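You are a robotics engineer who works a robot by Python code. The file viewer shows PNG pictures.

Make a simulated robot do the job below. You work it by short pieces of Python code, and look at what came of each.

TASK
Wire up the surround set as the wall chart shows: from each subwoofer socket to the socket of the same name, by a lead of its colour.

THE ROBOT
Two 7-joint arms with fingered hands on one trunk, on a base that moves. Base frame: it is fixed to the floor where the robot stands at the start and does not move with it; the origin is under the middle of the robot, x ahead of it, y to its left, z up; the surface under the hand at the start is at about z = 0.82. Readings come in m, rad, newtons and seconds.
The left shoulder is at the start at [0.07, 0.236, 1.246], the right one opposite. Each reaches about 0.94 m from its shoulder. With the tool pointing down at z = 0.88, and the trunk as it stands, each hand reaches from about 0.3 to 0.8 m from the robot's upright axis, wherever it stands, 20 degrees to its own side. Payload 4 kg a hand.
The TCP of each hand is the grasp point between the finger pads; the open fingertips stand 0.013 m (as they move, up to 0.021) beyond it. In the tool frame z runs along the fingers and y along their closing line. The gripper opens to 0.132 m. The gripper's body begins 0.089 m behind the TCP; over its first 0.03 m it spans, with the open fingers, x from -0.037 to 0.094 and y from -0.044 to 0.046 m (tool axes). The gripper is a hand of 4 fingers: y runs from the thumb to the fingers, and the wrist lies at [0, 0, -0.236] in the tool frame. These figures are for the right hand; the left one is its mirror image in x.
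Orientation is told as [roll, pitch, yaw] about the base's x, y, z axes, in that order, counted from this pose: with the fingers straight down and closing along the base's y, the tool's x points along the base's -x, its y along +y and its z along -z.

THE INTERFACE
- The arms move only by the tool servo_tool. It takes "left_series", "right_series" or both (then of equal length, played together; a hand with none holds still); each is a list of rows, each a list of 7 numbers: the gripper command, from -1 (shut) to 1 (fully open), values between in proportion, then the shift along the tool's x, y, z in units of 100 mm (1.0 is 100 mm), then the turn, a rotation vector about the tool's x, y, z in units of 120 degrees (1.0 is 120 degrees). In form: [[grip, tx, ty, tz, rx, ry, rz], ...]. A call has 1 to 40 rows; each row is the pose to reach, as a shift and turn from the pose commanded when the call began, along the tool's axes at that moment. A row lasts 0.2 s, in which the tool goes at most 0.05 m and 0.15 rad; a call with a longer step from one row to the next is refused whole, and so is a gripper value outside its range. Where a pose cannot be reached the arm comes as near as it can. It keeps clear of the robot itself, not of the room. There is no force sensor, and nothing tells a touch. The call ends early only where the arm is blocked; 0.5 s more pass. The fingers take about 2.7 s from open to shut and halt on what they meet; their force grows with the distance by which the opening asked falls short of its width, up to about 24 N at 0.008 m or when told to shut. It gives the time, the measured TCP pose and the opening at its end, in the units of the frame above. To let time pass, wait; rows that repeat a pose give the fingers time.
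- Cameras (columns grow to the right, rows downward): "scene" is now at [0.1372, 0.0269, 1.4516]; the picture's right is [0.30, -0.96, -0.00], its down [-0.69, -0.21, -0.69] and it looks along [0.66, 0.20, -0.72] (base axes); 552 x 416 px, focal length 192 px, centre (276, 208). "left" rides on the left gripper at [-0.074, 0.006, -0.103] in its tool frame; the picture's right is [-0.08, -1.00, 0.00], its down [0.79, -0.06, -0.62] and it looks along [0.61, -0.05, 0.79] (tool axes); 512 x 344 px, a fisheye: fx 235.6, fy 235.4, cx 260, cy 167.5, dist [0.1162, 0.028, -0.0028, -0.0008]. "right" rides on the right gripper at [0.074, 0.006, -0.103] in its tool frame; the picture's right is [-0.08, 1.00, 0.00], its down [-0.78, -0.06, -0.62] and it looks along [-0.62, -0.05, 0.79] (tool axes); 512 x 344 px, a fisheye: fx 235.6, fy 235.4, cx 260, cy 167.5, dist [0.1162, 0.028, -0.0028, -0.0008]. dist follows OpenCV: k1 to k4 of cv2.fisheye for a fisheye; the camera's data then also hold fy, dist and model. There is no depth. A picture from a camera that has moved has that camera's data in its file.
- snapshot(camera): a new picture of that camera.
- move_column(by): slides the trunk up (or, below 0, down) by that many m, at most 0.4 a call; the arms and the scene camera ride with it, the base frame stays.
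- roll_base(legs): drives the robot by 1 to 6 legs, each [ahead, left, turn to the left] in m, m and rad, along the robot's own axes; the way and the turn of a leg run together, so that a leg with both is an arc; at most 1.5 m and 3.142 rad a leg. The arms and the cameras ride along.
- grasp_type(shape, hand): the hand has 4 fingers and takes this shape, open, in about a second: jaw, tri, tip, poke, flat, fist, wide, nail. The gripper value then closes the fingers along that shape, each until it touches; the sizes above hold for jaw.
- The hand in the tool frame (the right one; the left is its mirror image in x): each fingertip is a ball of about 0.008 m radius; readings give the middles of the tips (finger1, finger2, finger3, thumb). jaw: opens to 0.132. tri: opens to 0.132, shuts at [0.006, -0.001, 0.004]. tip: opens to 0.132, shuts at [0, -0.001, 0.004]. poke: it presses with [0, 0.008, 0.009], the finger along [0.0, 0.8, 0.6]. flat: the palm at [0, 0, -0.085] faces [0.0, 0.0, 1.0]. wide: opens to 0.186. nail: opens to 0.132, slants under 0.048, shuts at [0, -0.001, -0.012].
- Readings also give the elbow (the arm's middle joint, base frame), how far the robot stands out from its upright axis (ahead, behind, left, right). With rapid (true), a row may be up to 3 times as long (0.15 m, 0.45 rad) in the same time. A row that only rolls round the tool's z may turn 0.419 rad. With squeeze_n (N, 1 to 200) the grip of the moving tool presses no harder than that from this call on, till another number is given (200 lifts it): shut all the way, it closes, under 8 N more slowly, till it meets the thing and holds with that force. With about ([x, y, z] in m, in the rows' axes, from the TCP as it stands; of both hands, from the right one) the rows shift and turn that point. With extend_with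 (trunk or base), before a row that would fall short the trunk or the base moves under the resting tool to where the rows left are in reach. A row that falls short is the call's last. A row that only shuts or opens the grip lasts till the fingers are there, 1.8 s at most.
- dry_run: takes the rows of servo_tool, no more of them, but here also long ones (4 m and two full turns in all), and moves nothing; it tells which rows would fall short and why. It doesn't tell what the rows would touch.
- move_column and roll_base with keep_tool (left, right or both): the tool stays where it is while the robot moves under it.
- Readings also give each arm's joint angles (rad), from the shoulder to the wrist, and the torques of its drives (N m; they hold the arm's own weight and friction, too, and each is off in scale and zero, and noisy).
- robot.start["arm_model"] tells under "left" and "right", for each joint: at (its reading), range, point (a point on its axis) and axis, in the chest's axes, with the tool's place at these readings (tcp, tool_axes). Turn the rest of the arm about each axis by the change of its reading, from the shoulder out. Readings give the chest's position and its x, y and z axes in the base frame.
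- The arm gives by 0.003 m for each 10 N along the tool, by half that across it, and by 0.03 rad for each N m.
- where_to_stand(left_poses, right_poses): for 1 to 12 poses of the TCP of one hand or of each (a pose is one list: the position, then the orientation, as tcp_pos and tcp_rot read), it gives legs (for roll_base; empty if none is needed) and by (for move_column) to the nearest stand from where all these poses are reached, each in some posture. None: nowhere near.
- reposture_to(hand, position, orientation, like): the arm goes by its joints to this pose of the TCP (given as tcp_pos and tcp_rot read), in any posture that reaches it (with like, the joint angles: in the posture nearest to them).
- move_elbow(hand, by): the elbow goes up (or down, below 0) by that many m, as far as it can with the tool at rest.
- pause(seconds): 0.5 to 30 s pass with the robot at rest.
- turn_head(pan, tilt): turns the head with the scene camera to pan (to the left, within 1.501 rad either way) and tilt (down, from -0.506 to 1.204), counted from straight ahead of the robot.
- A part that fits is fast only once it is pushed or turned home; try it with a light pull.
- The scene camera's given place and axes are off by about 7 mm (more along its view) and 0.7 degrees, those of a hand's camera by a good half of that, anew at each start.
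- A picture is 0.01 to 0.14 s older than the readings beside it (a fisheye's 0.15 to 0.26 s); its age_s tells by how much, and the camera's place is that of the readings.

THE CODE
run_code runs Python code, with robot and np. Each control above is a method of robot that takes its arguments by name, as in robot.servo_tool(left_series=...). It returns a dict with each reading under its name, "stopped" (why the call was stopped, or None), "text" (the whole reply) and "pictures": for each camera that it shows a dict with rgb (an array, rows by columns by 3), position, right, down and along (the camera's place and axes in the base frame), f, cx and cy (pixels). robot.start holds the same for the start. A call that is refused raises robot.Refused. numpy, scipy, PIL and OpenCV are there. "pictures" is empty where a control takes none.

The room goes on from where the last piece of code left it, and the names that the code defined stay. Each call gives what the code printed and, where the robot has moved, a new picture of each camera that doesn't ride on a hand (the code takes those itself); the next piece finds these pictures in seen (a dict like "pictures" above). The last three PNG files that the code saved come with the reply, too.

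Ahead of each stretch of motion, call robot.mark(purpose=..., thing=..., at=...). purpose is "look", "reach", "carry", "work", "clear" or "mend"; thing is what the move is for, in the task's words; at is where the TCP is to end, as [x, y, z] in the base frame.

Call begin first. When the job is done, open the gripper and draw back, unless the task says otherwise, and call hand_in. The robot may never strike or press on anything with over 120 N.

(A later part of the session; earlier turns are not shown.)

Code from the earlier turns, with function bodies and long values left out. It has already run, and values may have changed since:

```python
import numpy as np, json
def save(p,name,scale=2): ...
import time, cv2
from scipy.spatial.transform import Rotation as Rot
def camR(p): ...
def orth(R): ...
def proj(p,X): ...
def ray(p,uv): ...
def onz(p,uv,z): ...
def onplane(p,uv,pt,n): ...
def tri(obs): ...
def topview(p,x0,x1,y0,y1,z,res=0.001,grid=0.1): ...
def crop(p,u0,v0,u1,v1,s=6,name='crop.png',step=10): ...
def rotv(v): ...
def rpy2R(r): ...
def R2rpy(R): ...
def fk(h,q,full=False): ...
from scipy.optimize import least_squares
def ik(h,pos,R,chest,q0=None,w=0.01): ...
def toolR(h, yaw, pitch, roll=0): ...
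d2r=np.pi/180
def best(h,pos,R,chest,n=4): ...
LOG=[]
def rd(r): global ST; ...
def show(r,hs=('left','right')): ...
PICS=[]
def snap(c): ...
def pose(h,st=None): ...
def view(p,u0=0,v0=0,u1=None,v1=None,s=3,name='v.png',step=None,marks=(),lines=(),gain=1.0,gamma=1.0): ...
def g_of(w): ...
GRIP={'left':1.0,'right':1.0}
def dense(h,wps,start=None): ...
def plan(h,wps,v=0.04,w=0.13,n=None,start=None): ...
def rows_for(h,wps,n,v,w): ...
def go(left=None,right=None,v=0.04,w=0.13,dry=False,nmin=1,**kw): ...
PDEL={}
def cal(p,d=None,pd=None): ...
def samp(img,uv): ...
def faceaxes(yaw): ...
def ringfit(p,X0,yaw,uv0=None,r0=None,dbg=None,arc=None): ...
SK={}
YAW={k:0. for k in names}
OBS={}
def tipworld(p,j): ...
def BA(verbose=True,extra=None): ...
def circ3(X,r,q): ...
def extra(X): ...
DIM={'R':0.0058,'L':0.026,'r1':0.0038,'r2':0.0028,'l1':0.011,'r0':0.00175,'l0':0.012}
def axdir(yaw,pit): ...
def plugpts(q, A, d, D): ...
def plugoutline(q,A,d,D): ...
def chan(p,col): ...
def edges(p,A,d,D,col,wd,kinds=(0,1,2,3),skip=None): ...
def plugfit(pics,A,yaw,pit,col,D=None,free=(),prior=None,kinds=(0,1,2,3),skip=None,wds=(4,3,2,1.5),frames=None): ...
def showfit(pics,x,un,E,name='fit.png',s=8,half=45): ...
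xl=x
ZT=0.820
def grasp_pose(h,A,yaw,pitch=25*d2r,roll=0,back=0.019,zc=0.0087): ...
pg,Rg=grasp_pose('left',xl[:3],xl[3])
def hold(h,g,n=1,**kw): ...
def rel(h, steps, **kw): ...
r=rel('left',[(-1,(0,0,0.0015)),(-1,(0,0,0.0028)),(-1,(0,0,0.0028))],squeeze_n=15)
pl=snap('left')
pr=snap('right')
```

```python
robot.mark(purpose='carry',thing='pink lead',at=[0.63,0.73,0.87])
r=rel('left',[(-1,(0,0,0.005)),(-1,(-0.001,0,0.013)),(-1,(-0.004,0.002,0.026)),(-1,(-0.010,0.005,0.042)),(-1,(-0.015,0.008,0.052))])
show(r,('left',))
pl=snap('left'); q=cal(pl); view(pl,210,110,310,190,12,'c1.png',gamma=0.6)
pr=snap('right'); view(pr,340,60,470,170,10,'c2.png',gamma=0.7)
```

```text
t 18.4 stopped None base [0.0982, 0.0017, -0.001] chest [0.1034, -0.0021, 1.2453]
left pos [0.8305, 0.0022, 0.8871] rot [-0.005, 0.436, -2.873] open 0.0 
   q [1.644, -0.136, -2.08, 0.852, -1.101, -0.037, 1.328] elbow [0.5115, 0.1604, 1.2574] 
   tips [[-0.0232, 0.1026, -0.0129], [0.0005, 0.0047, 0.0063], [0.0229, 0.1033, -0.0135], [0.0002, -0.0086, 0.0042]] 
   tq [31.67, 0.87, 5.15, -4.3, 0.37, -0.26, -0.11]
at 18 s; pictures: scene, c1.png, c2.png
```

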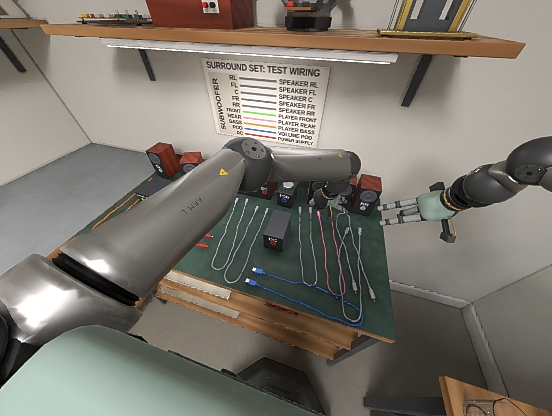

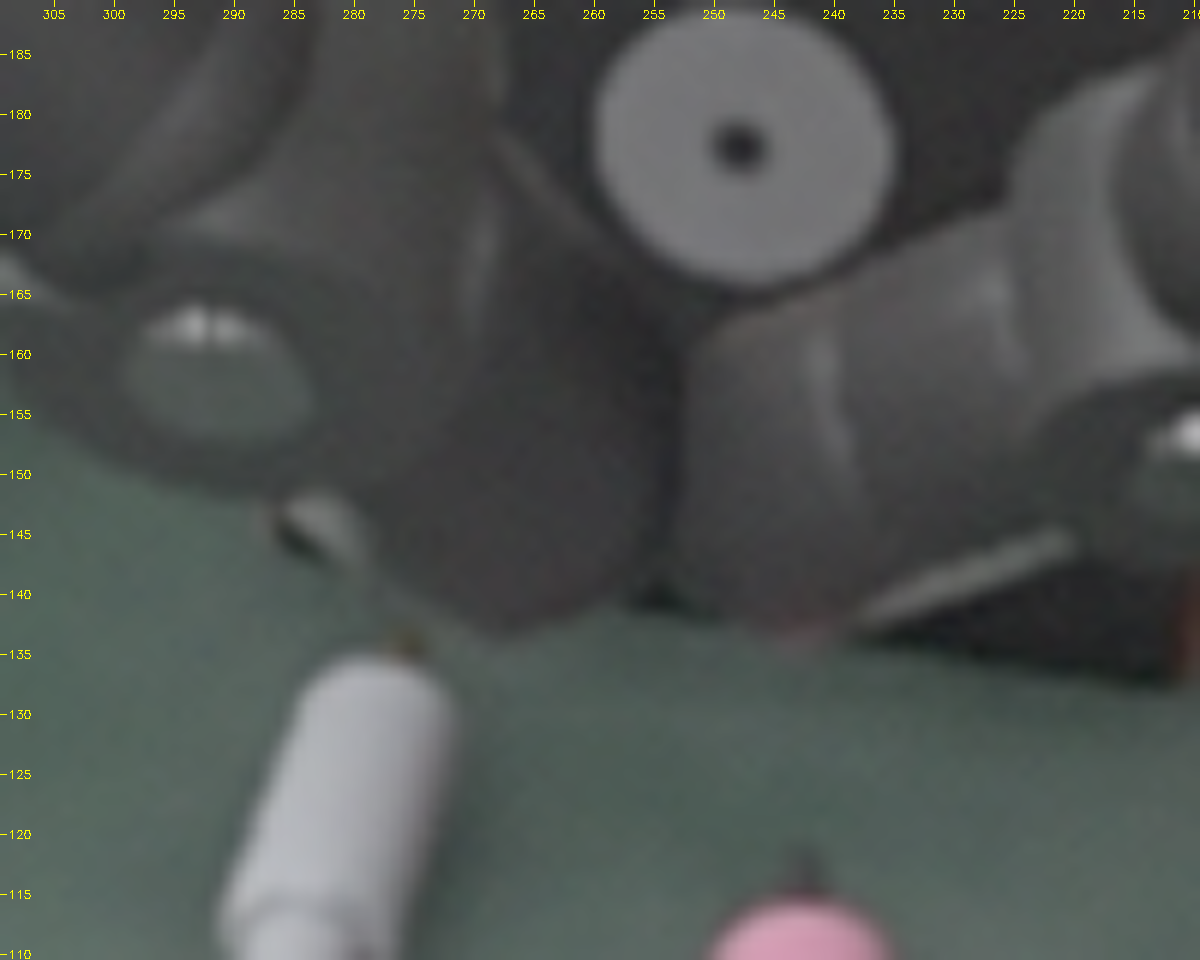

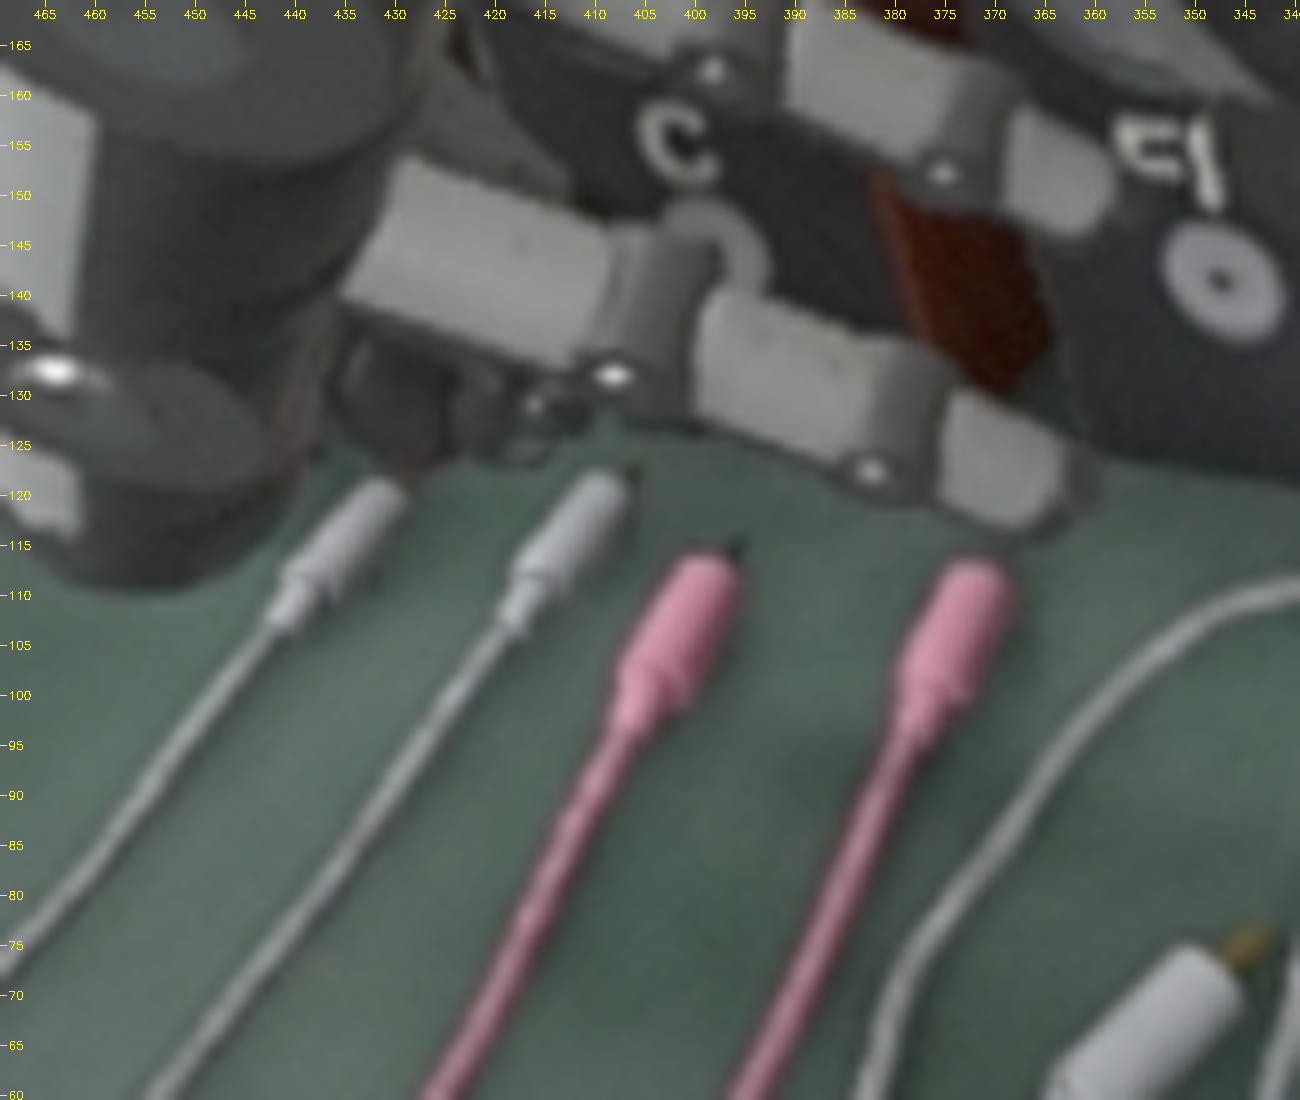

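```python
robot.mark(purpose='mend',thing='pink lead',at=[0.846,-0.003,0.83])
r=rd(robot.grasp_type(shape='nail',hand='left')); GRIP['left']=1.0
show(r,('left',))
r=hold('left',g_of(0.024),1,squeeze_n=5)
show(r,('left',))
pl=snap('left'); q=cal(pl); view(pl,s=3,name='left.png',gamma=0.7); view(pl,170,120,340,230,8,'c1.png',gamma=0.6,lines=[circ3(tipworld(pl,j),0.008,q) for j in (1,3)])
```

```text
t 19.3 stopped None base [0.0983, 0.0017, -0.001] chest [0.1051, -0.0026, 1.2446]
left pos [0.8304, 0.0023, 0.8866] rot [-0.005, 0.436, -2.873] open 0.1312 
   q [1.644, -0.138, -2.082, 0.85, -1.103, -0.035, 1.328] elbow [0.511, 0.159, 1.2538] 
   tips [[-0.023, 0.1029, -0.0127], [-0.0001, 0.065, 0.0079], [0.0229, 0.1035, -0.0124], [-0.0004, -0.0666, 0.0078]] 
   tq [31.91, 0.96, 5.63, -3.39, 0.41, -0.31, -0.1]
t 22.4 stopped None base [0.0983, 0.0017, -0.001] chest [0.1051, -0.0026, 1.2446]
left pos [0.8305, 0.0023, 0.8866] rot [-0.005, 0.436, -2.873] open 0.0253 
   q [1.644, -0.138, -2.082, 0.85, -1.103, -0.035, 1.328] elbow [0.511, 0.159, 1.2538] 
   tips [[-0.023, 0.1004, -0.0106], [-0.0001, 0.02, -0.0111], [0.0229, 0.0994, -0.0105], [0.0003, -0.0228, -0.0128]] 
   tq [32.26, 0.73, 5.49, -3.43, 0.45, -0.33, -0.11]
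at 22 s; pictures: scene, left.png, c1.png
```

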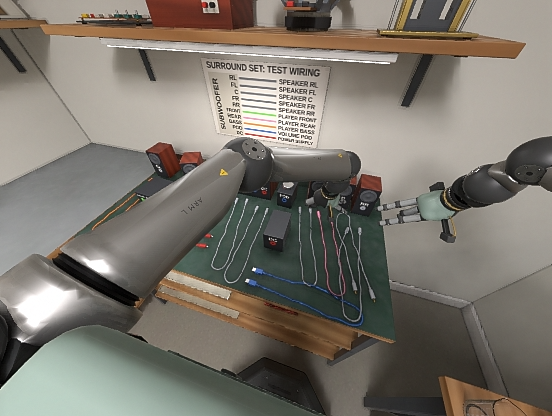

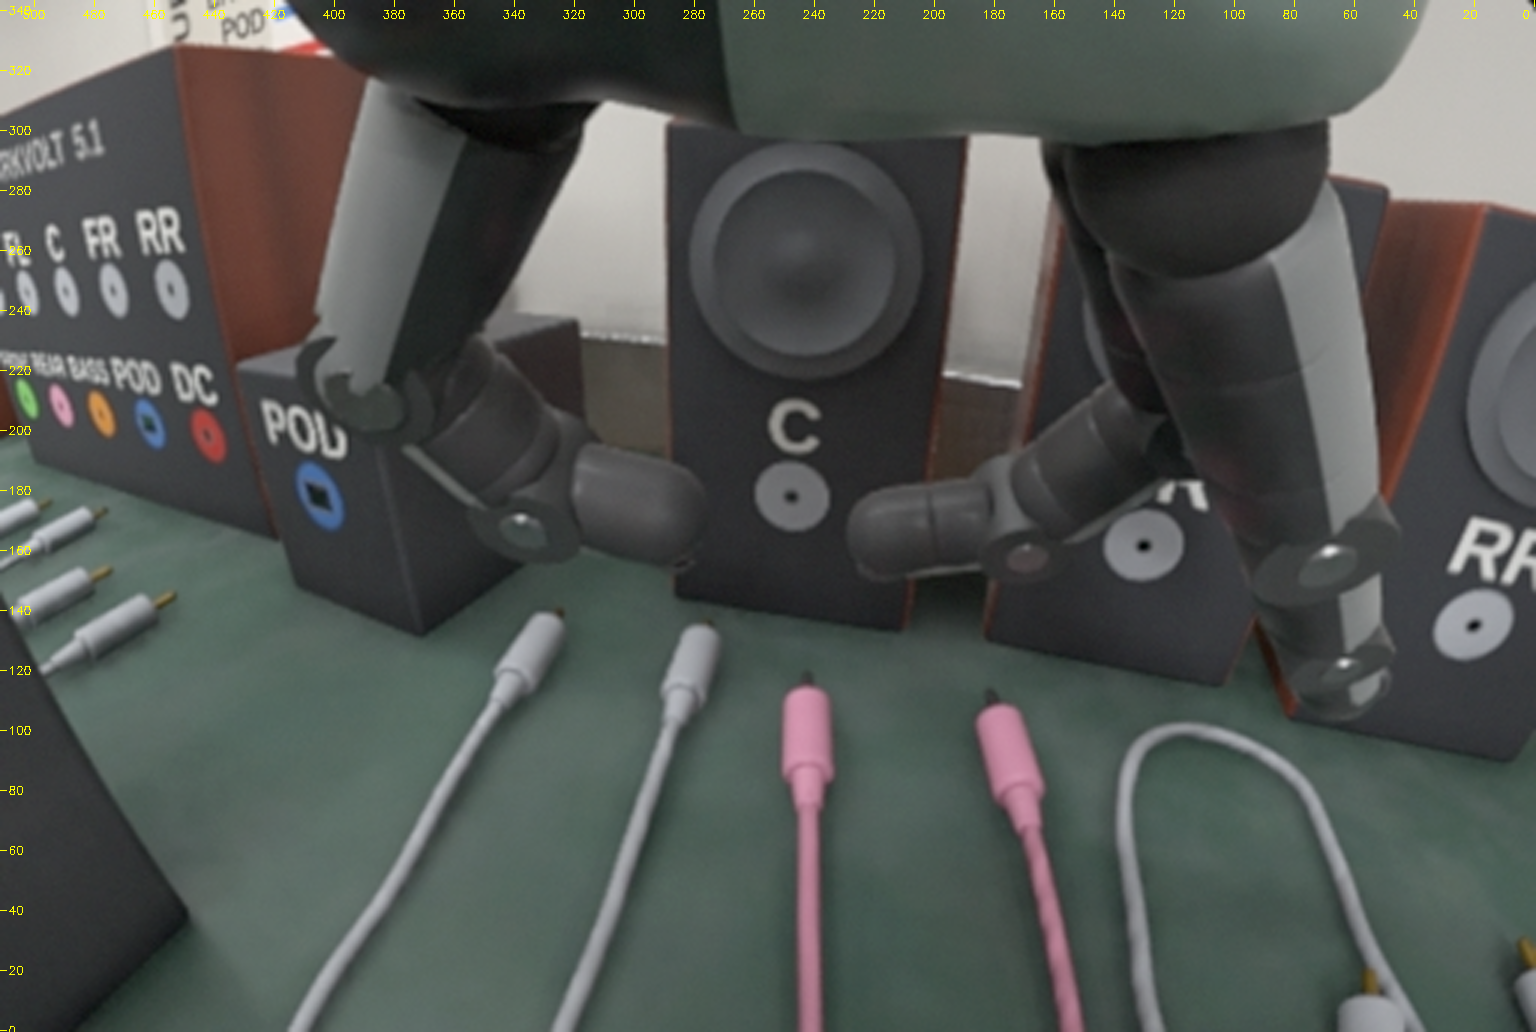

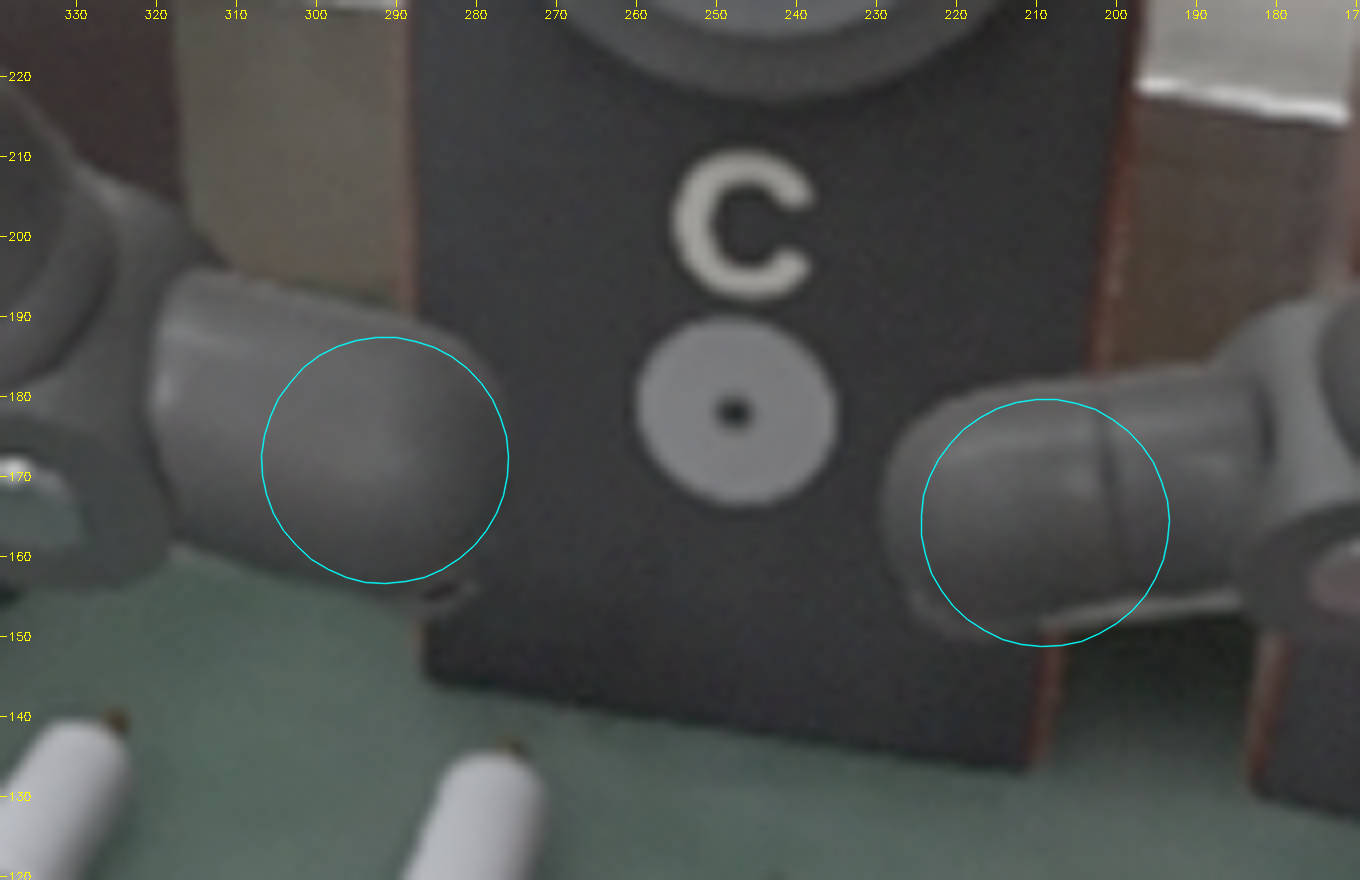

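```python
MOUNT={}
for h,sg in(('left',-1),('right',1)):
    Rs=[pose(h,p['st'])[1].T@orth(camR(p)) for p in PICS if p['cam']==h and p['id']<12]
    MOUNT[h]=(np.array([sg*0.0745,0.0063,-0.1033]),Rot.from_matrix(np.array(Rs)).mean().as_matrix())
def toolcam(p):
    h=p['cam']; q=dict(p); q['position']=MOUNT[h][0]; R=MOUNT[h][1]; q['right'],q['down'],q['along']=R[:,0],R[:,1],R[:,2]; q['id']=-1
    return q
qt=cal(toolcam(pl))
for nm,uv,xx in (('nail th dip',(338.2,167.8),.011),('nail th pip',(390.5,209.5),.012),('nail f2 dip',(169.2,157.8),.009),('tip th dip',(318.2,163.5),.011),('tip th pip',(370.8,201.8),.012),('tip f2 dip',(177.2,150.2),.009),('tip f2 pip',(131.5,191.2),.010),
   ('nail th ball',(294,174),0),('nail f2 ball',(214,166),0),('f1 dip',(55.5,116),0.032),('f1 pip',(68,155),0.033)):
    print(nm,(onplane(qt,uv,[-xx,0,0],[1,0,0])*1000).round(1))
view(pl,255,135,365,215,13,'c1.png',gamma=0.5); view(pl,145,130,255,210,13,'c2.png',gamma=0.5)
pr=snap('right'); view(pr,350,90,460,170,12,'c3.png',gamma=0.6)
```

```text
nail th dip [-11.  -41.  -21.1]
nail th pip [-12.  -56.4 -48.2]
nail f2 dip [ -9.   39.2 -19.3]
tip th dip [-11.  -31.5 -18.8]
tip th pip [-12.  -48.9 -44.1]
tip f2 dip [ -9.   37.1 -12.7]
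tip f2 pip [-10.   47.3 -44.2]
nail th ball [  0.  -22.2 -14.2]
nail f2 ball [  0.   19.1 -11.9]
f1 dip [-32.   88.9 -24.5]
f1 pip [-33.   60.1 -53.3]
at 22 s; pictures: c1.png, c2.png, c3.png
```

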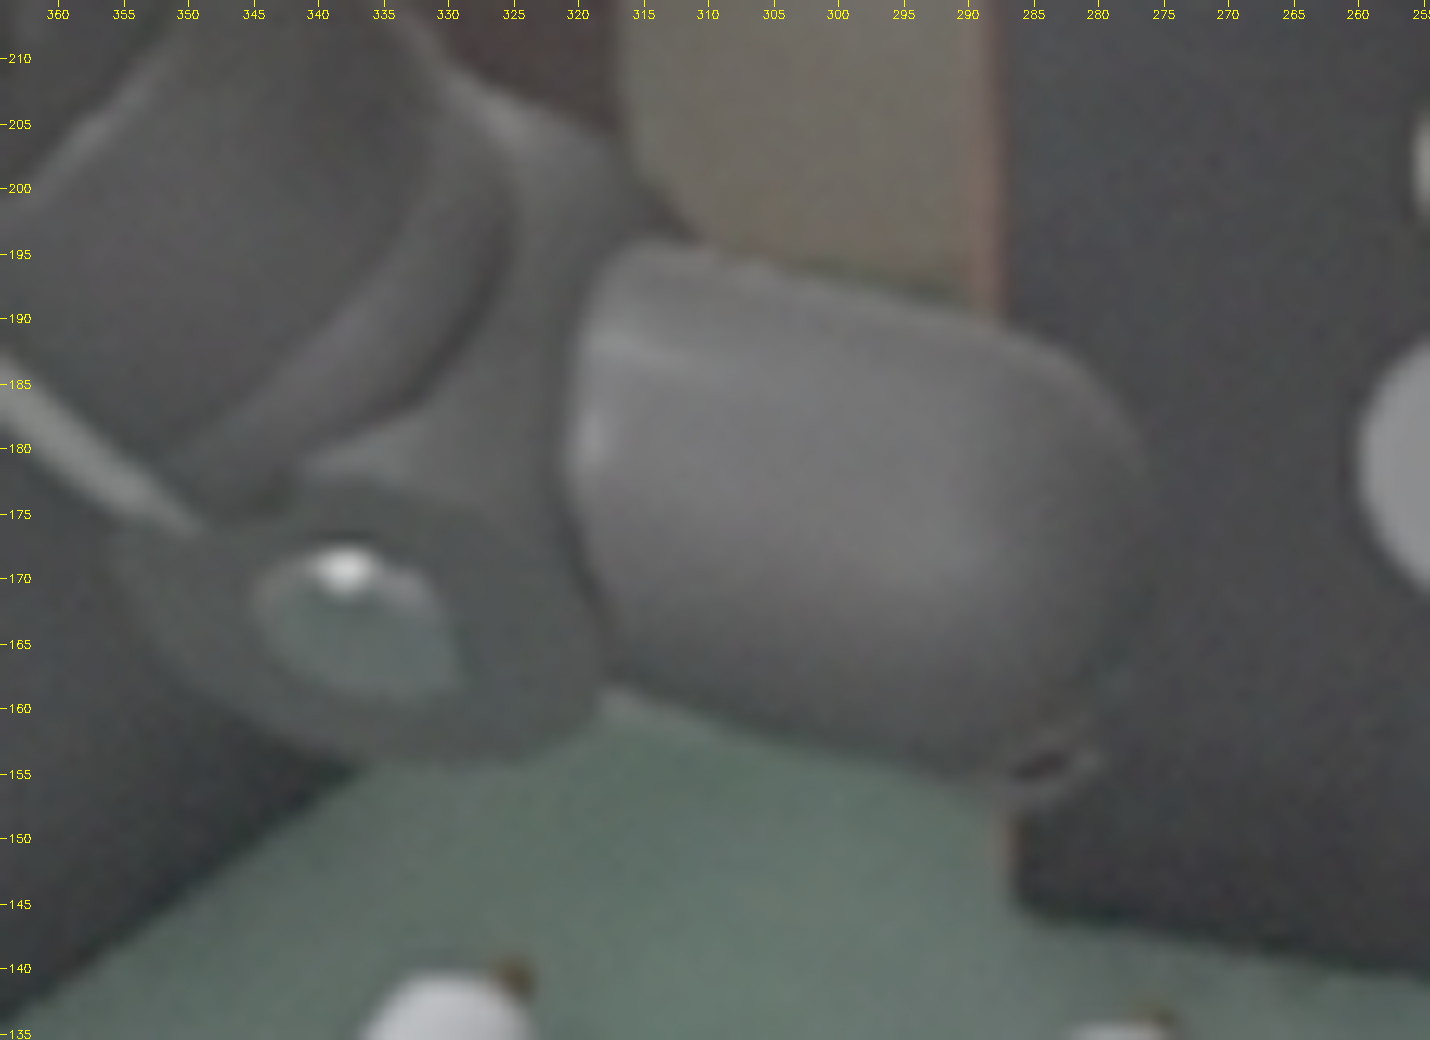

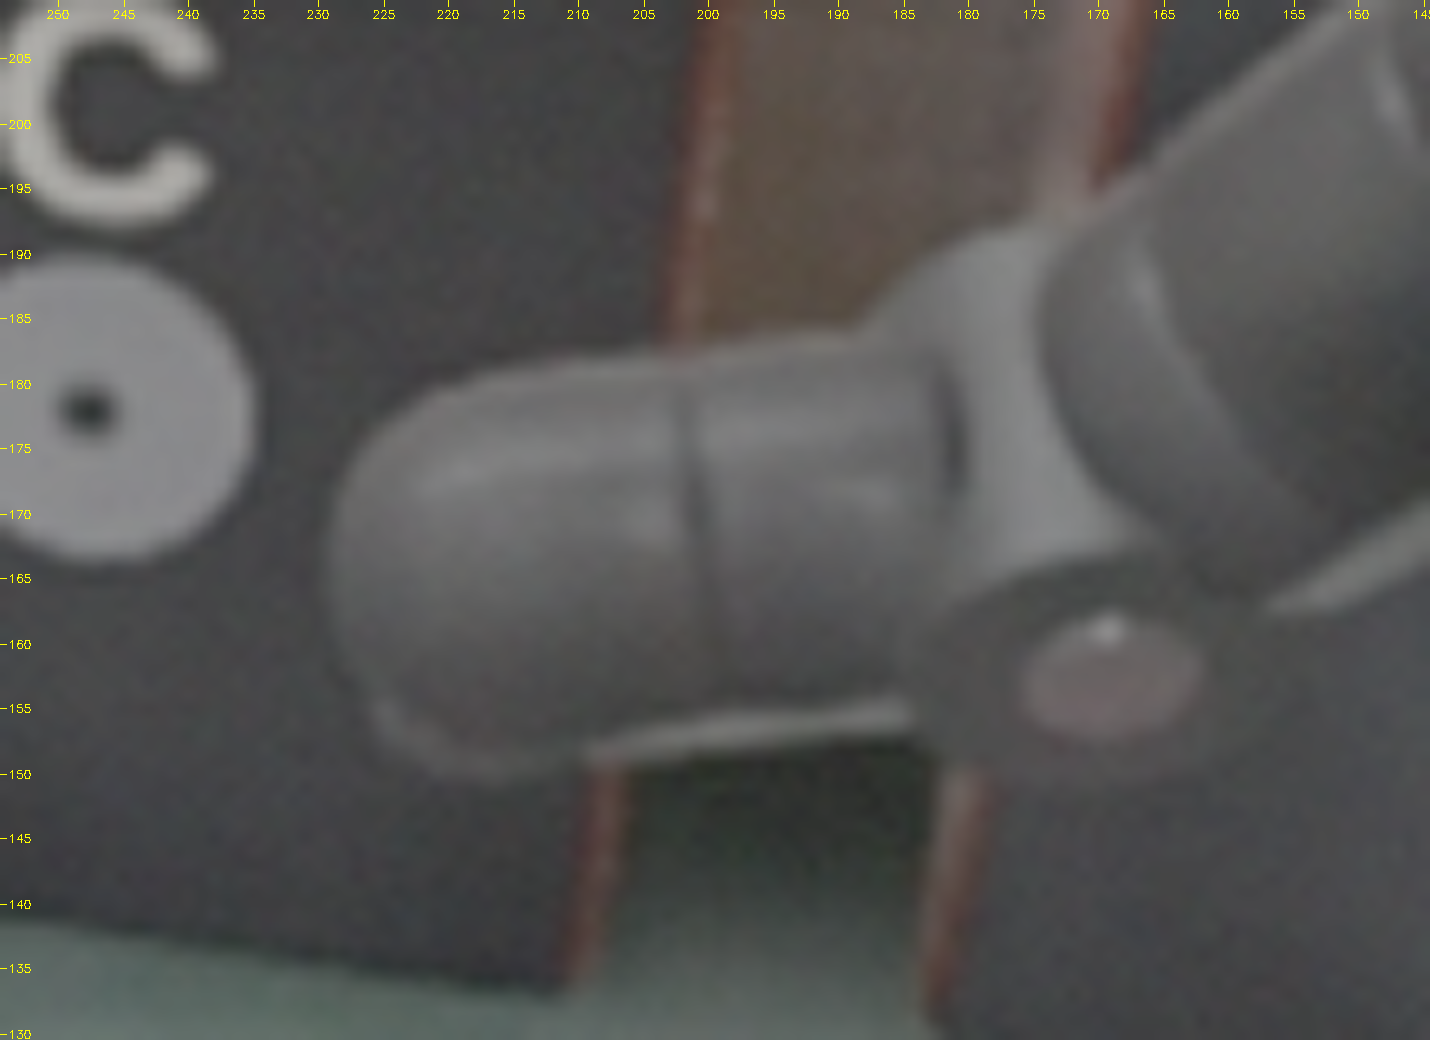

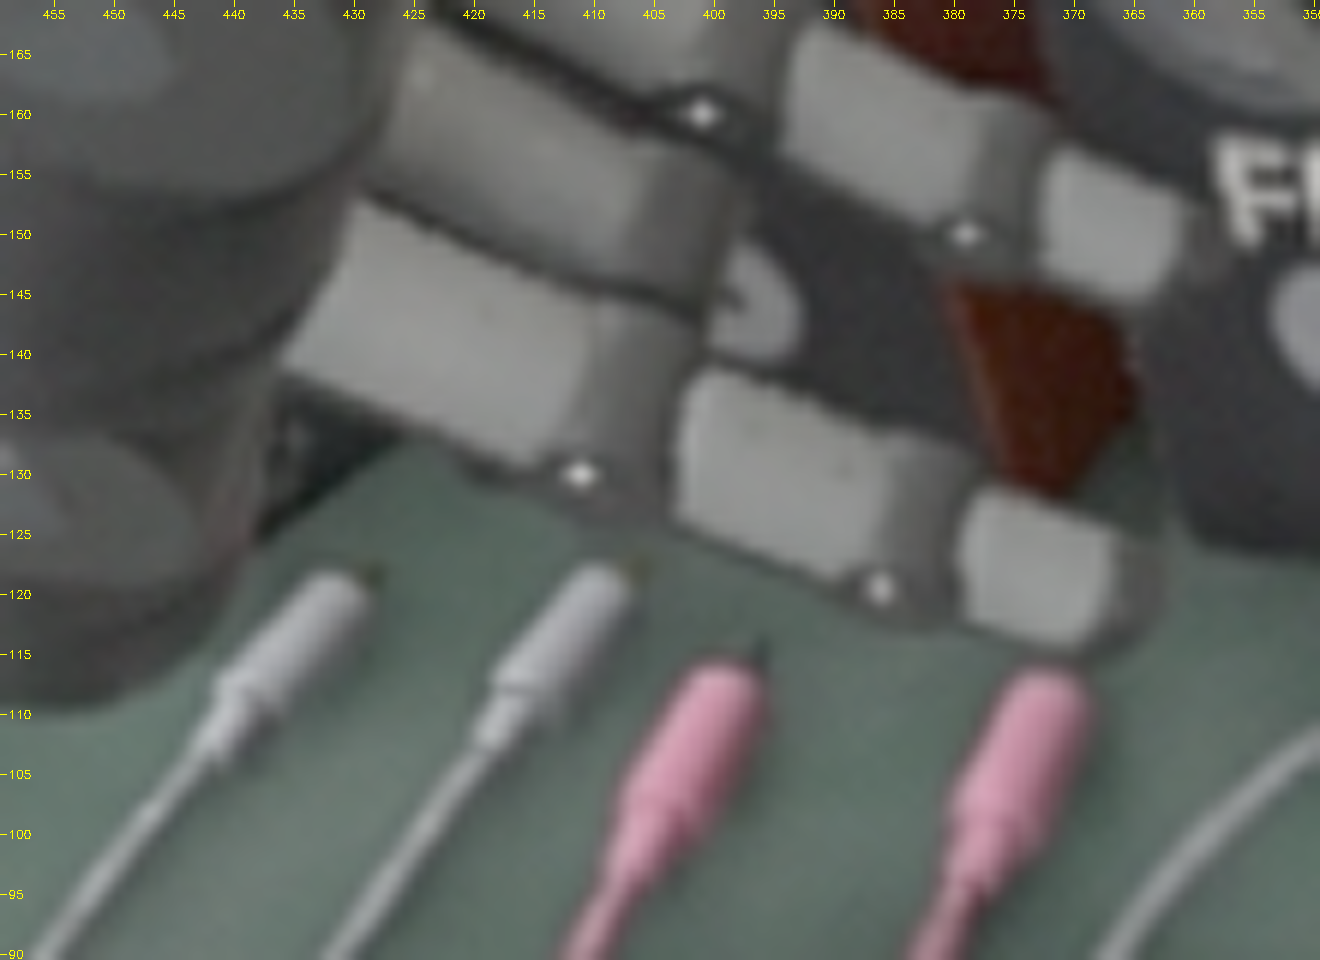

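```python
def tipsat(h,sh):
    r=robot.dry_run(**{h+'_series':[[GRIP[h]]+[float(a*10) for a in sh]+[0,0,0]]})
    return np.array(r[h+' fingertips at the last pose, as now bent (base frame)'])
def getcmd(h):
    t0=time.time()
    shs=[np.array(s) for s in ((0,0,0),(-0.04033,0.00021,-0.00037),(0.08031,0.00043,-0.00071),(0.00052,0.0603,-0.01013),(0.0007,-0.06047,-0.01059),(0.03017,0.00083,-0.08029))]
    T=np.array(ST[h+'_fingertips']); Aa=np.concatenate([T+s for s in shs]); Bb=np.concatenate([tipsat(h,s) for s in shs])
    ca,cb=Aa.mean(0),Bb.mean(0); R=Rot.align_vectors(Bb-cb,Aa-ca)[0].as_matrix(); t=cb-R@ca
    print(h,'cmd',t.round(4),R2rpy(R).round(4),'res',np.abs(Aa@R.T+t-Bb).max().round(4),'meas',ST[h+'_tcp_pos'],ST[h+'_tcp_rot'],round(time.time()-t0,1))
    return t,R
CMD={h:getcmd(h) for h in('left','right')}
print(toolR('left',xl[3],25*d2r).round(4),R2rpy(Rg))
print([ (l['time'],l['left_tcp_pos']) for l in LOG[-4:]])
```

```text
left cmd [0.8292 0.0019 0.8863] [-2.1000e-03  4.3510e-01 -2.8762e+00] res 0.0009 meas [0.8305, 0.0023, 0.8866] [-0.005, 0.436, -2.873] 0.9
right cmd [ 0.7381 -0.2709  1.0105] [-0.0018 -0.4363  0.263 ] res 0.0006 meas [0.7399, -0.271, 1.0088] [-0.004, -0.436, 0.268] 0.8
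[[ 0.8742  0.2637  0.4077]
 [ 0.239  -0.9646  0.1115]
 [ 0.4226 -0.     -0.9063]] [-2.22044605e-16  4.36332313e-01 -2.87468934e+00]
[(16.9, [0.8462, -0.0055, 0.8359]), (18.4, [0.8305, 0.0022, 0.8871]), (19.3, [0.8304, 0.0023, 0.8866]), (22.4, [0.8305, 0.0023, 0.8866])]
at 22 s; pictures: scene
```

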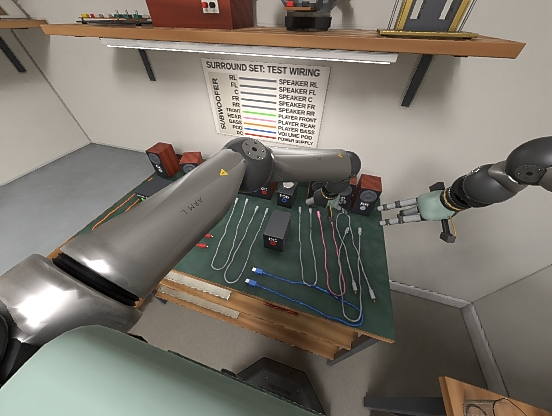

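```python
RING=0.0112
def fuse(p):
    h=p['cam']
    if h=='scene' or p.get('fused'): return p
    P_,R_=pose(h,p['st']); c2=P_+R_@MOUNT[h][0]; R2=R_@MOUNT[h][1]
    p['raw']=(p['position'].copy(),orth(camR(p)))
    p['position']=(p['position']+c2)/2; R=Rot.from_matrix(np.array([orth(camR(p)),R2])).mean().as_matrix()
    p['right'],p['down'],p['along']=R[:,0],R[:,1],R[:,2]; p['fused']=True; return p
for p in PICS: fuse(p)
PSIG=np.array([.0006]*3+[.0014]*3)
SCOL={'sFRONT':'green','sREAR':'pink','sBASS':'orange','sPOD':'blue','sDC':'red','POD':'blue','DC':'red','pFRONT':'green','pREAR':'pink','pBASS':'orange'}
def findrings(p,only=None,verbose=True,nmin=48,tol=5):
    out={}
    for k in SK:
        if k.startswith('_') or (only and k not in only): continue
        q=cal(p); v=SK[k]-q['position']; dist=np.linalg.norm(v); n=faceaxes(YAW[k])[0]
        if v@q['along']<0.3*dist or v@n<0.3*dist or dist>0.6: continue
        uv=proj(q,SK[k])[0]; rp=RING/dist*p['f']
        if not(rp<uv[0]<511-rp and rp<uv[1]<343-rp): continue
        try: u2,r,n_,_=ringfit(p,SK[k],YAW[k])
        except Exception: continue
        if n_>=nmin and abs(r-RING)<0.0008 and np.abs(u2-uv).max()<tol: out[k]=(u2,0.15 if n_>=62 else 0.3)
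    return out
def locate(p,verbose=True,keep=True,**kw):
    PDEL[p['id']]=np.zeros(6); ob=findrings(p,**kw)
    if ob:
        ks=list(ob); X=np.array([SK[k] for k in ks]); U=np.array([ob[k][0] for k in ks]); S_=np.array([np.hypot(ob[k][1],0.2) for k in ks])[:,None]
        s=least_squares(lambda d:np.r_[((proj(cal(p,pd=d),X)-U)/S_).ravel(),d/PSIG],np.zeros(6),x_scale=1e-3,loss='soft_l1',f_scale=2); PDEL[p['id']]=s.x
        e=proj(cal(p),X)-U
        for k,ee in zip(ks,e):
            if keep and np.abs(ee).max()<2: OBS[(p['id'],k)]=ob[k]
        if verbose: print('pic',p['id'],'pd',(s.x*1000).round(1),{k:ee.round(1).tolist() for k,ee in zip(ks,e)})
    elif verbose: print('pic',p['id'],'no rings')
    return p
def look(h,**kw): return locate(fuse(snap(h)),**kw)
def toolof(p):
    # tool pose at the picture, from the located camera
    h=p['cam']; q=cal(p,d=np.zeros(6)); R=orth(camR(q))@MOUNT[h][1].T; return q['position']-R@MOUNT[h][0],R
def go(left=None,right=None,v=0.04,w=0.13,dry=False,nmin=1,tail=0,**kw):
    W={h:x for h,x in (('left',left),('right',right)) if x}
    n=max([plan(h,x,v,w,start=CMD[h]) for h,x in W.items()]+[nmin]); ser={}
    for h,wps in W.items():
        Pi,Ri,si,L=plan(h,wps,v,w,n,start=CMD[h]); p0,Ra=CMD[h]; gs=[]; g=GRIP[h]; out=[]
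        for wp in wps:
            if len(wp)>2 and wp[2] is not None: g=wp[2]
            gs.append(g)
        for P_,R_,s_ in zip(Pi,Ri,si):
            k=max(min(int(np.searchsorted(L,s_-1e-9))-1,len(wps)-1),0)
            out.append([float(a) for a in [gs[k]]+list(Ra.T@(P_-p0)*10)+list(Rot.from_matrix(Ra.T@R_).as_rotvec()/(2*np.pi/3))])
        if tail: out+=[[float(tail[h] if isinstance(tail,dict) else tail)]+out[-1][1:]]
        ser[h+'_series']=out
    if dry:
        r=robot.dry_run(**ser); print(n,'rows;',r['text'][:700]); return r
    r=rd(robot.servo_tool(**ser,**kw))
    for h,x in W.items():
        GRIP[h]=ser[h+'_series'][-1][0]; p,R_=pose(h); CMD[h]=(np.array(x[-1][0],float),x[-1][1])
        print(h,n,'rows; err mm',np.round((p-CMD[h][0])*1000,1),'mrad',np.round(Rot.from_matrix(R_@CMD[h][1].T).as_rotvec()*1000,0),'open',r[h+'_opening'],'tq',r[h+'_joint torques'],'stopped',r['stopped'])
        if r['stopped'] or np.linalg.norm(p-CMD[h][0])>0.008: CMD[h]=getcmd(h); print(r['text'][:400])
    return r
def rel(h,steps,**kw):
    p0,R_=CMD[h]; rows=[]
    for s in steps:
        rv=np.array(s[2],float) if len(s)>2 else np.zeros(3)
        rows.append([float(s[0])]+[float(a) for a in R_.T@np.array(s[1],float)*10]+[float(a) for a in R_.T@rv/(2*np.pi/3)])
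    r=rd(robot.servo_tool(**{h+'_series':rows},**kw)); GRIP[h]=rows[-1][0]; CMD[h]=(p0+np.array(s[1],float),rotv(rv)@R_); p,R2=pose(h)
    print(h,len(rows),'rows; err mm',np.round((p-CMD[h][0])*1000,1),'mrad',np.round(Rot.from_matrix(R2@CMD[h][1].T).as_rotvec()*1000,0),'open',r[h+'_opening'],'tq',r[h+'_joint torques'],'stopped',r['stopped'])
    if r['stopped'] or np.linalg.norm(p-CMD[h][0])>0.008: CMD[h]=getcmd(h)
    return r
import inspect
src=None
for i in (10,17): 
    if PICS[i]['cam']=='left': locate(PICS[i])
pl=look('left'); print(toolof(pl)[0].round(4),CMD['left'][0].round(4))
DIM.update(R=0.0057,L=0.026,r1=0.0038,r2=0.0027)
A0=onz(cal(pl),(242.5,109.5),0.8263)
x,un,E=plugfit([pl],A0,15*d2r,0,'pink',prior=lambda x:[x[4]/0.02,(x[2]-0.8263)/0.0004]); showfit([pl],x,un,E,'c1.png',8,40); xl=x
print([(p['id'],p['cam']) for p in PICS])
```

```text
pic 10 pd [-0.2  0.  -0.  -0.8  0.1  0.5] {'POD': [-0.0, 0.2], 'sBASS': [-0.1, -0.2], 'sDC': [0.0, -0.1], 'sFR': [0.0, 0.0], 'sPOD': [0.1, -0.1], 'sRR': [0.0, 0.1]}
pic 22 pd [-0.5 -0.2  0.4 -0.2 -0.3 -0.4] {'FR': [0.1, 0.1], 'POD': [-0.0, -0.1], 'RR': [-0.1, -0.1], 'sBASS': [0.0, 0.1], 'sC': [-0.0, 0.0], 'sDC': [0.1, 0.1], 'sFL': [-0.1, -0.1], 'sFR': [0.1, -0.0], 'sPOD': [0.1, -0.0], 'sREAR': [-0.0, 0.0], 'sRR': [0.1, 0.0]}
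[0.8299 0.003  0.8872] [0.8292 0.0019 0.8863]
fit A [0.862  0.0032 0.8267] yaw 17.3 pit -0.8 {} n 56 med 0.13 out 0 sd [0.46 0.13 0.36] [0.2 0.4]
[(0, 'scene'), (1, 'left'), (2, 'right'), (3, 'scene'), (4, 'left'), (5, 'right'), (6, 'left'), (7, 'left'), (8, 'right'), (9, 'scene'), (10, 'left'), (11, 'right'), (12, 'left'), (13, 'left'), (14, 'left'), (15, 'left'), (16, 'left'), (17, 'right'), (18, 'left'), (19, 'right'), (20, 'left'), (21, 'right'), (22, 'left')]
at 22 s; pictures: c1.png
```

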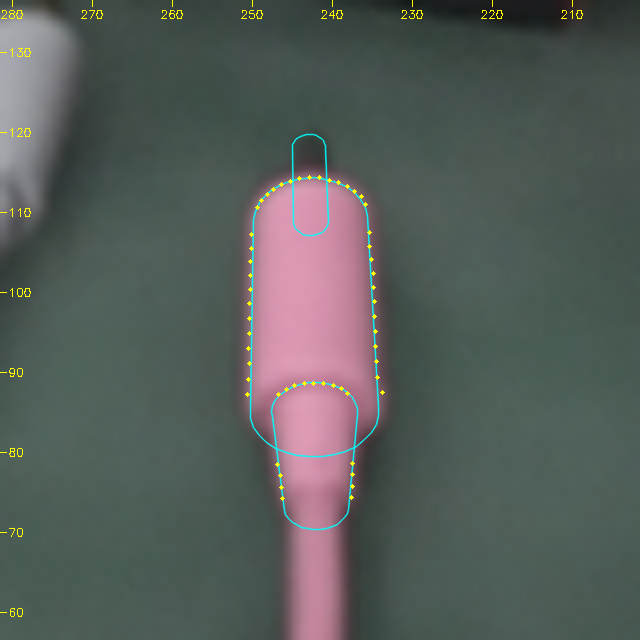

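```python
YAW['C']=6.8*d2r; YAW['POD']=-2.3*d2r
PINN=np.array([0,-0.001,-0.012])
SIDE={'left':-1,'right':1}   # side of the spare fingers
def nail_pose(h,A,yaw,pitch=20*d2r,roll=3.3*d2r,back=0.021,zc=0.0115,dyaw=0):
    R=toolR(h,yaw+dyaw,pitch,SIDE[h]*roll); c=np.array(A,float)-back*axdir(yaw,0); c[2]=ZT+zc
    return c-R@PINN,R
pg,Rg=nail_pose('left',xl[:3],xl[3]); print(pg)
off=toolof(pl)[0]-CMD['left'][0]; pg=pg-0.5*off
r=go(left=[(pg+np.array([-0.002,0,0.016]),Rg,g_of(0.021)),(pg,Rg)],v=0.02,squeeze_n=5)
print(r['left_fingertips'])
pl=look('left'); print(toolof(pl)[0].round(4),CMD['left'][0].round(4)); view(pl,150,110,360,230,7,'c1.png',gamma=0.6)
print([(toolof(pl)[0]+toolof(pl)[1]@np.array(t)).round(4) for t in r['left_fingertips']])
```

```text
[ 0.84636729 -0.00338022  0.82029995]
left 5 rows; err mm [ 1.5 -1.   0.3] mrad [6. 3. 3.] open 0.0204 tq [31.31, -0.45, 2.4, -4.79, 0.5, -0.18, -0.13] stopped None
[[-0.0225, 0.1027, -0.0115], [0.0003, 0.0183, -0.0106], [0.023, 0.103, -0.012], [0.0007, -0.02, -0.0126]]
pic 23 pd [ 0.5 -0.1  0.4 -1.7 -0.7  0.3] {'C': [0.0, 0.2], 'POD': [-0.2, -0.1], 'sBASS': [0.0, -0.1], 'sDC': [0.1, 0.0], 'sFR': [-0.0, -0.1], 'sPOD': [0.3, -0.0], 'sRR': [-0.0, -0.0]}
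[ 0.8485 -0.0045  0.8201] [ 0.846  -0.0039  0.8199]
[array([ 0.8553, -0.1097,  0.8286]), array([ 0.8506, -0.0224,  0.8311]), array([ 0.8957, -0.0964,  0.8446]), array([0.8388, 0.0141, 0.8311])]
at 24 s; pictures: scene, c1.png
```

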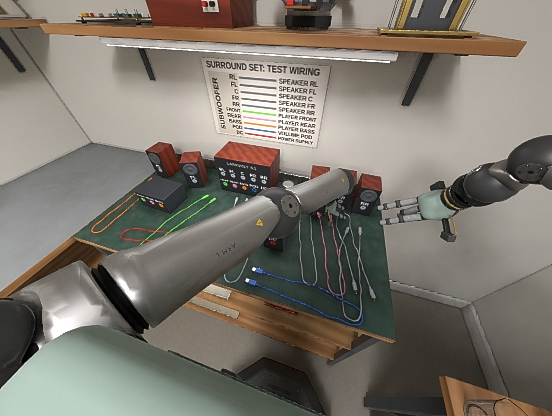

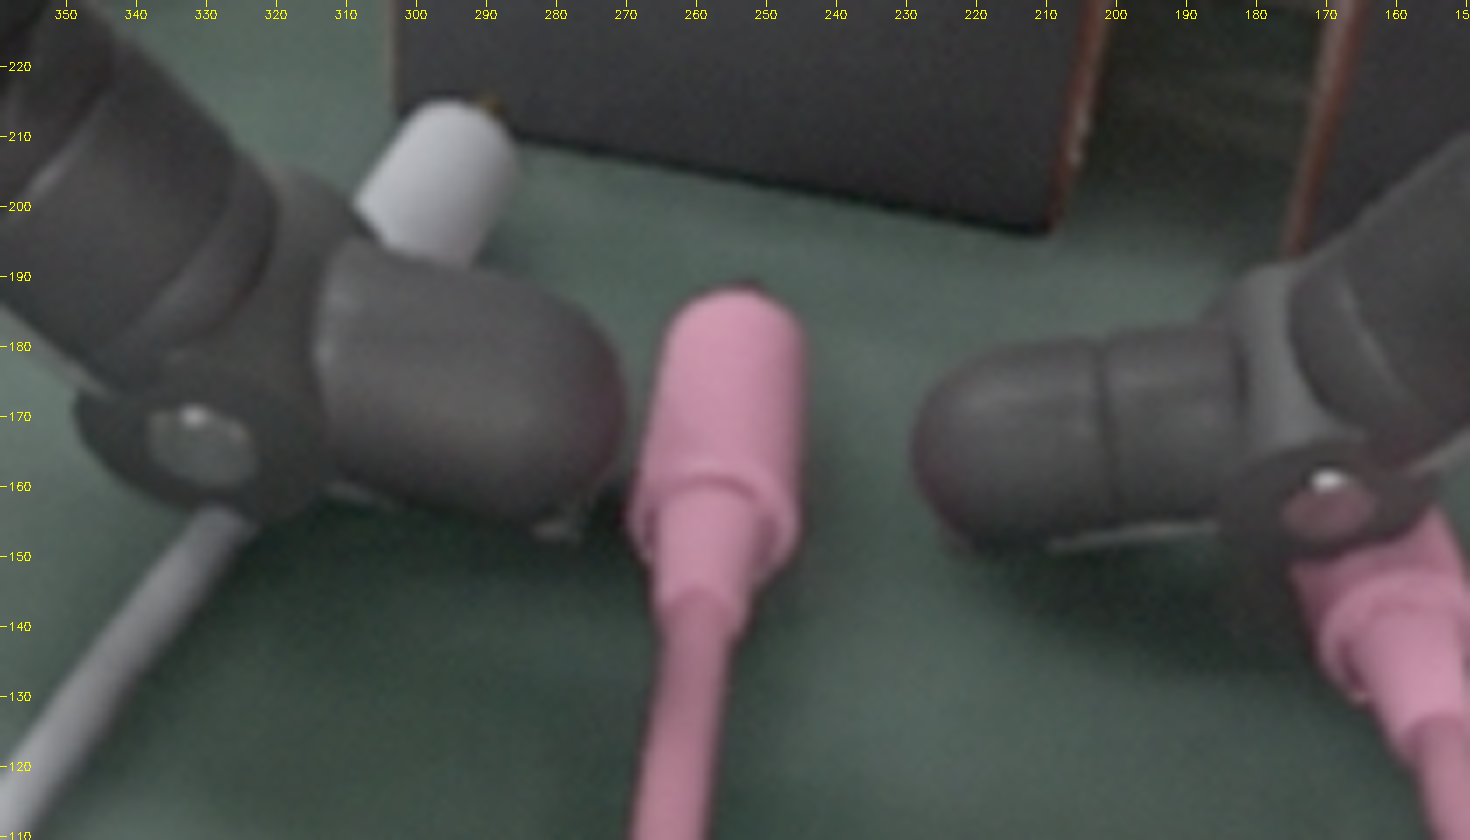

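```python
sh=np.array([-0.0018,0.002,-0.001])
r=rel('left',[(GRIP['left'],sh)]+[(-1,sh)]*3,squeeze_n=5)
print(r['left_fingertips'])
pl=look('left'); print(toolof(pl)[0].round(4),CMD['left'][0].round(4)); view(pl,190,125,320,215,10,'c1.png',gamma=0.6)
```

```text
left 4 rows; err mm [ 2.7 -3.1  0.3] mrad [-8.  2.  2.] open 0.0054 tq [29.5, 0.68, 2.55, -4.18, 0.23, -0.44, -0.19] stopped None
[[-0.0231, 0.0979, -0.0083], [0.0001, 0.0086, -0.0108], [0.0237, 0.0906, -0.0018], [0.0002, -0.0148, -0.0123]]
pic 24 pd [-0.1  0.2  0.6 -0.2 -0.8  0.6] {'C': [0.0, 0.2], 'POD': [-0.0, -0.1], 'sBASS': [-0.0, 0.1], 'sDC': [0.0, -0.1], 'sFR': [0.0, -0.0], 'sPOD': [0.1, -0.0]}
[ 0.8467 -0.0044  0.82  ] [ 0.8442 -0.0019  0.8189]
at 26 s; pictures: scene, c1.png
```

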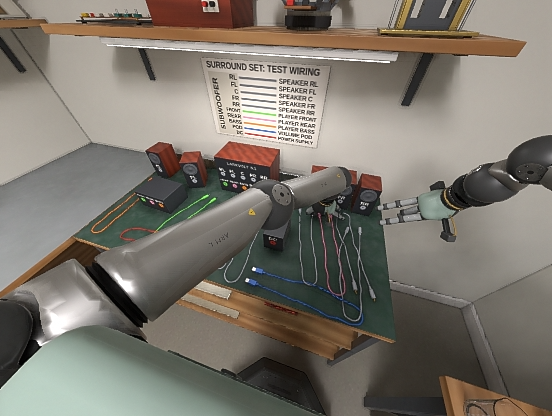

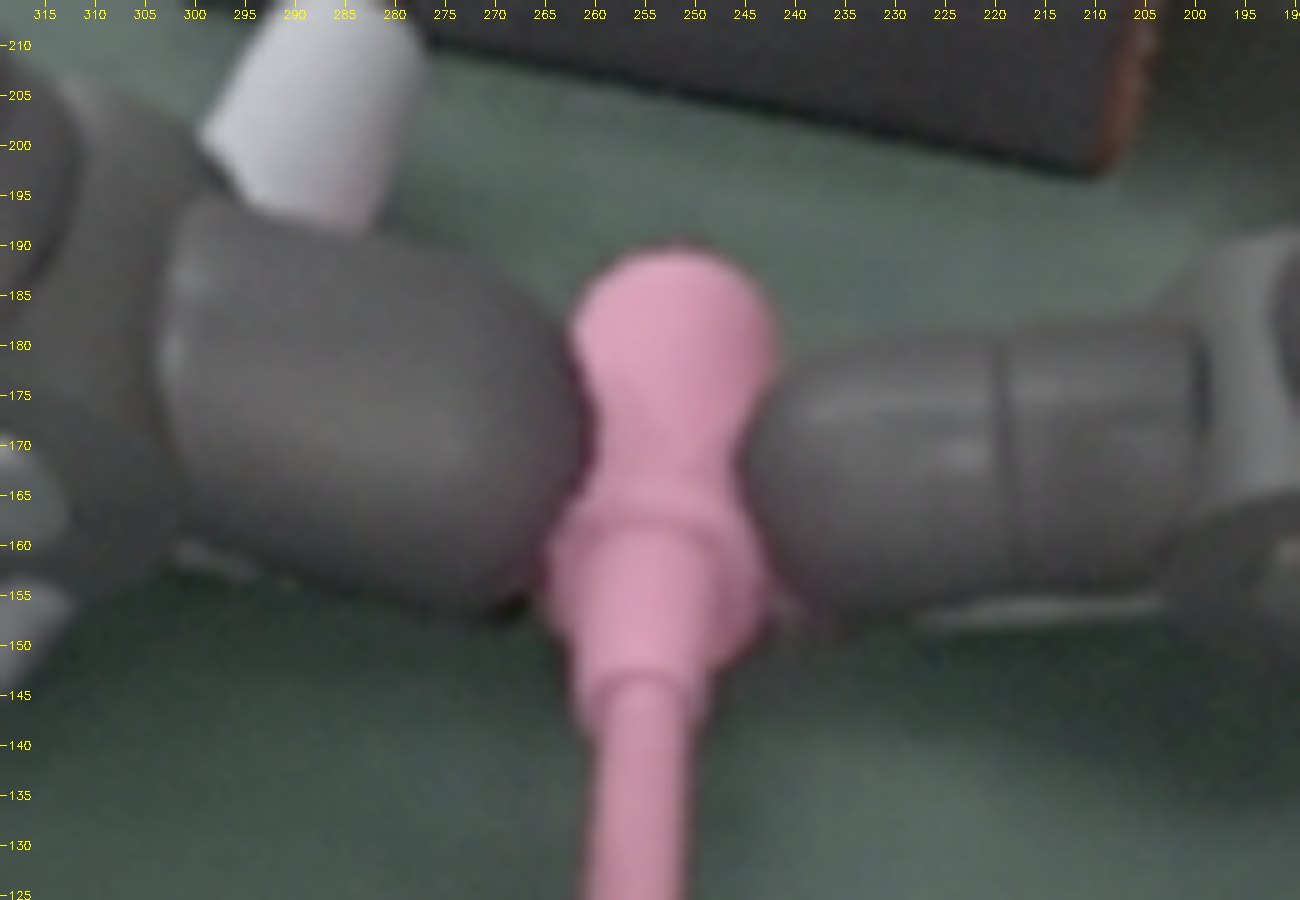

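```python
robot.mark(purpose='carry',thing='pink lead',at=[0.63,0.73,0.87])
r=rel('left',[(-1,(0,0,0.006)),(-1,(0,0,0.014)),(-1,(-0.001,0,0.022)),(-1,(-0.003,0,0.030)),(-1,(-0.006,0,0.038))],squeeze_n=5)
print(r['left_fingertips'])
pl=look('left'); view(pl,190,110,320,215,10,'c1.png',gamma=0.6)
pr=snap('right'); view(pr,340,60,470,170,10,'c2.png',gamma=0.7)
```

```text
left 5 rows; err mm [-0.  -2.3 -0.5] mrad [0. 1. 2.] open 0.0053 tq [32.41, 0.19, 4.07, -4.22, 0.52, -0.22, -0.08] stopped None
[[-0.0236, 0.0902, -0.0039], [-0.0003, 0.009, -0.0108], [0.0228, 0.0905, -0.0032], [0.0002, -0.0148, -0.0123]]
pic 25 pd [-0.   0.1  0.4 -1.5 -0.8  1.4] {'C': [-0.0, 0.3], 'POD': [-0.1, -0.1], 'sBASS': [0.0, 0.0], 'sC': [-0.0, -0.1], 'sDC': [0.0, -0.1], 'sFR': [0.1, -0.0], 'sPOD': [0.2, -0.1], 'sRR': [0.0, 0.0]}
at 28 s; pictures: scene, c1.png, c2.png
```

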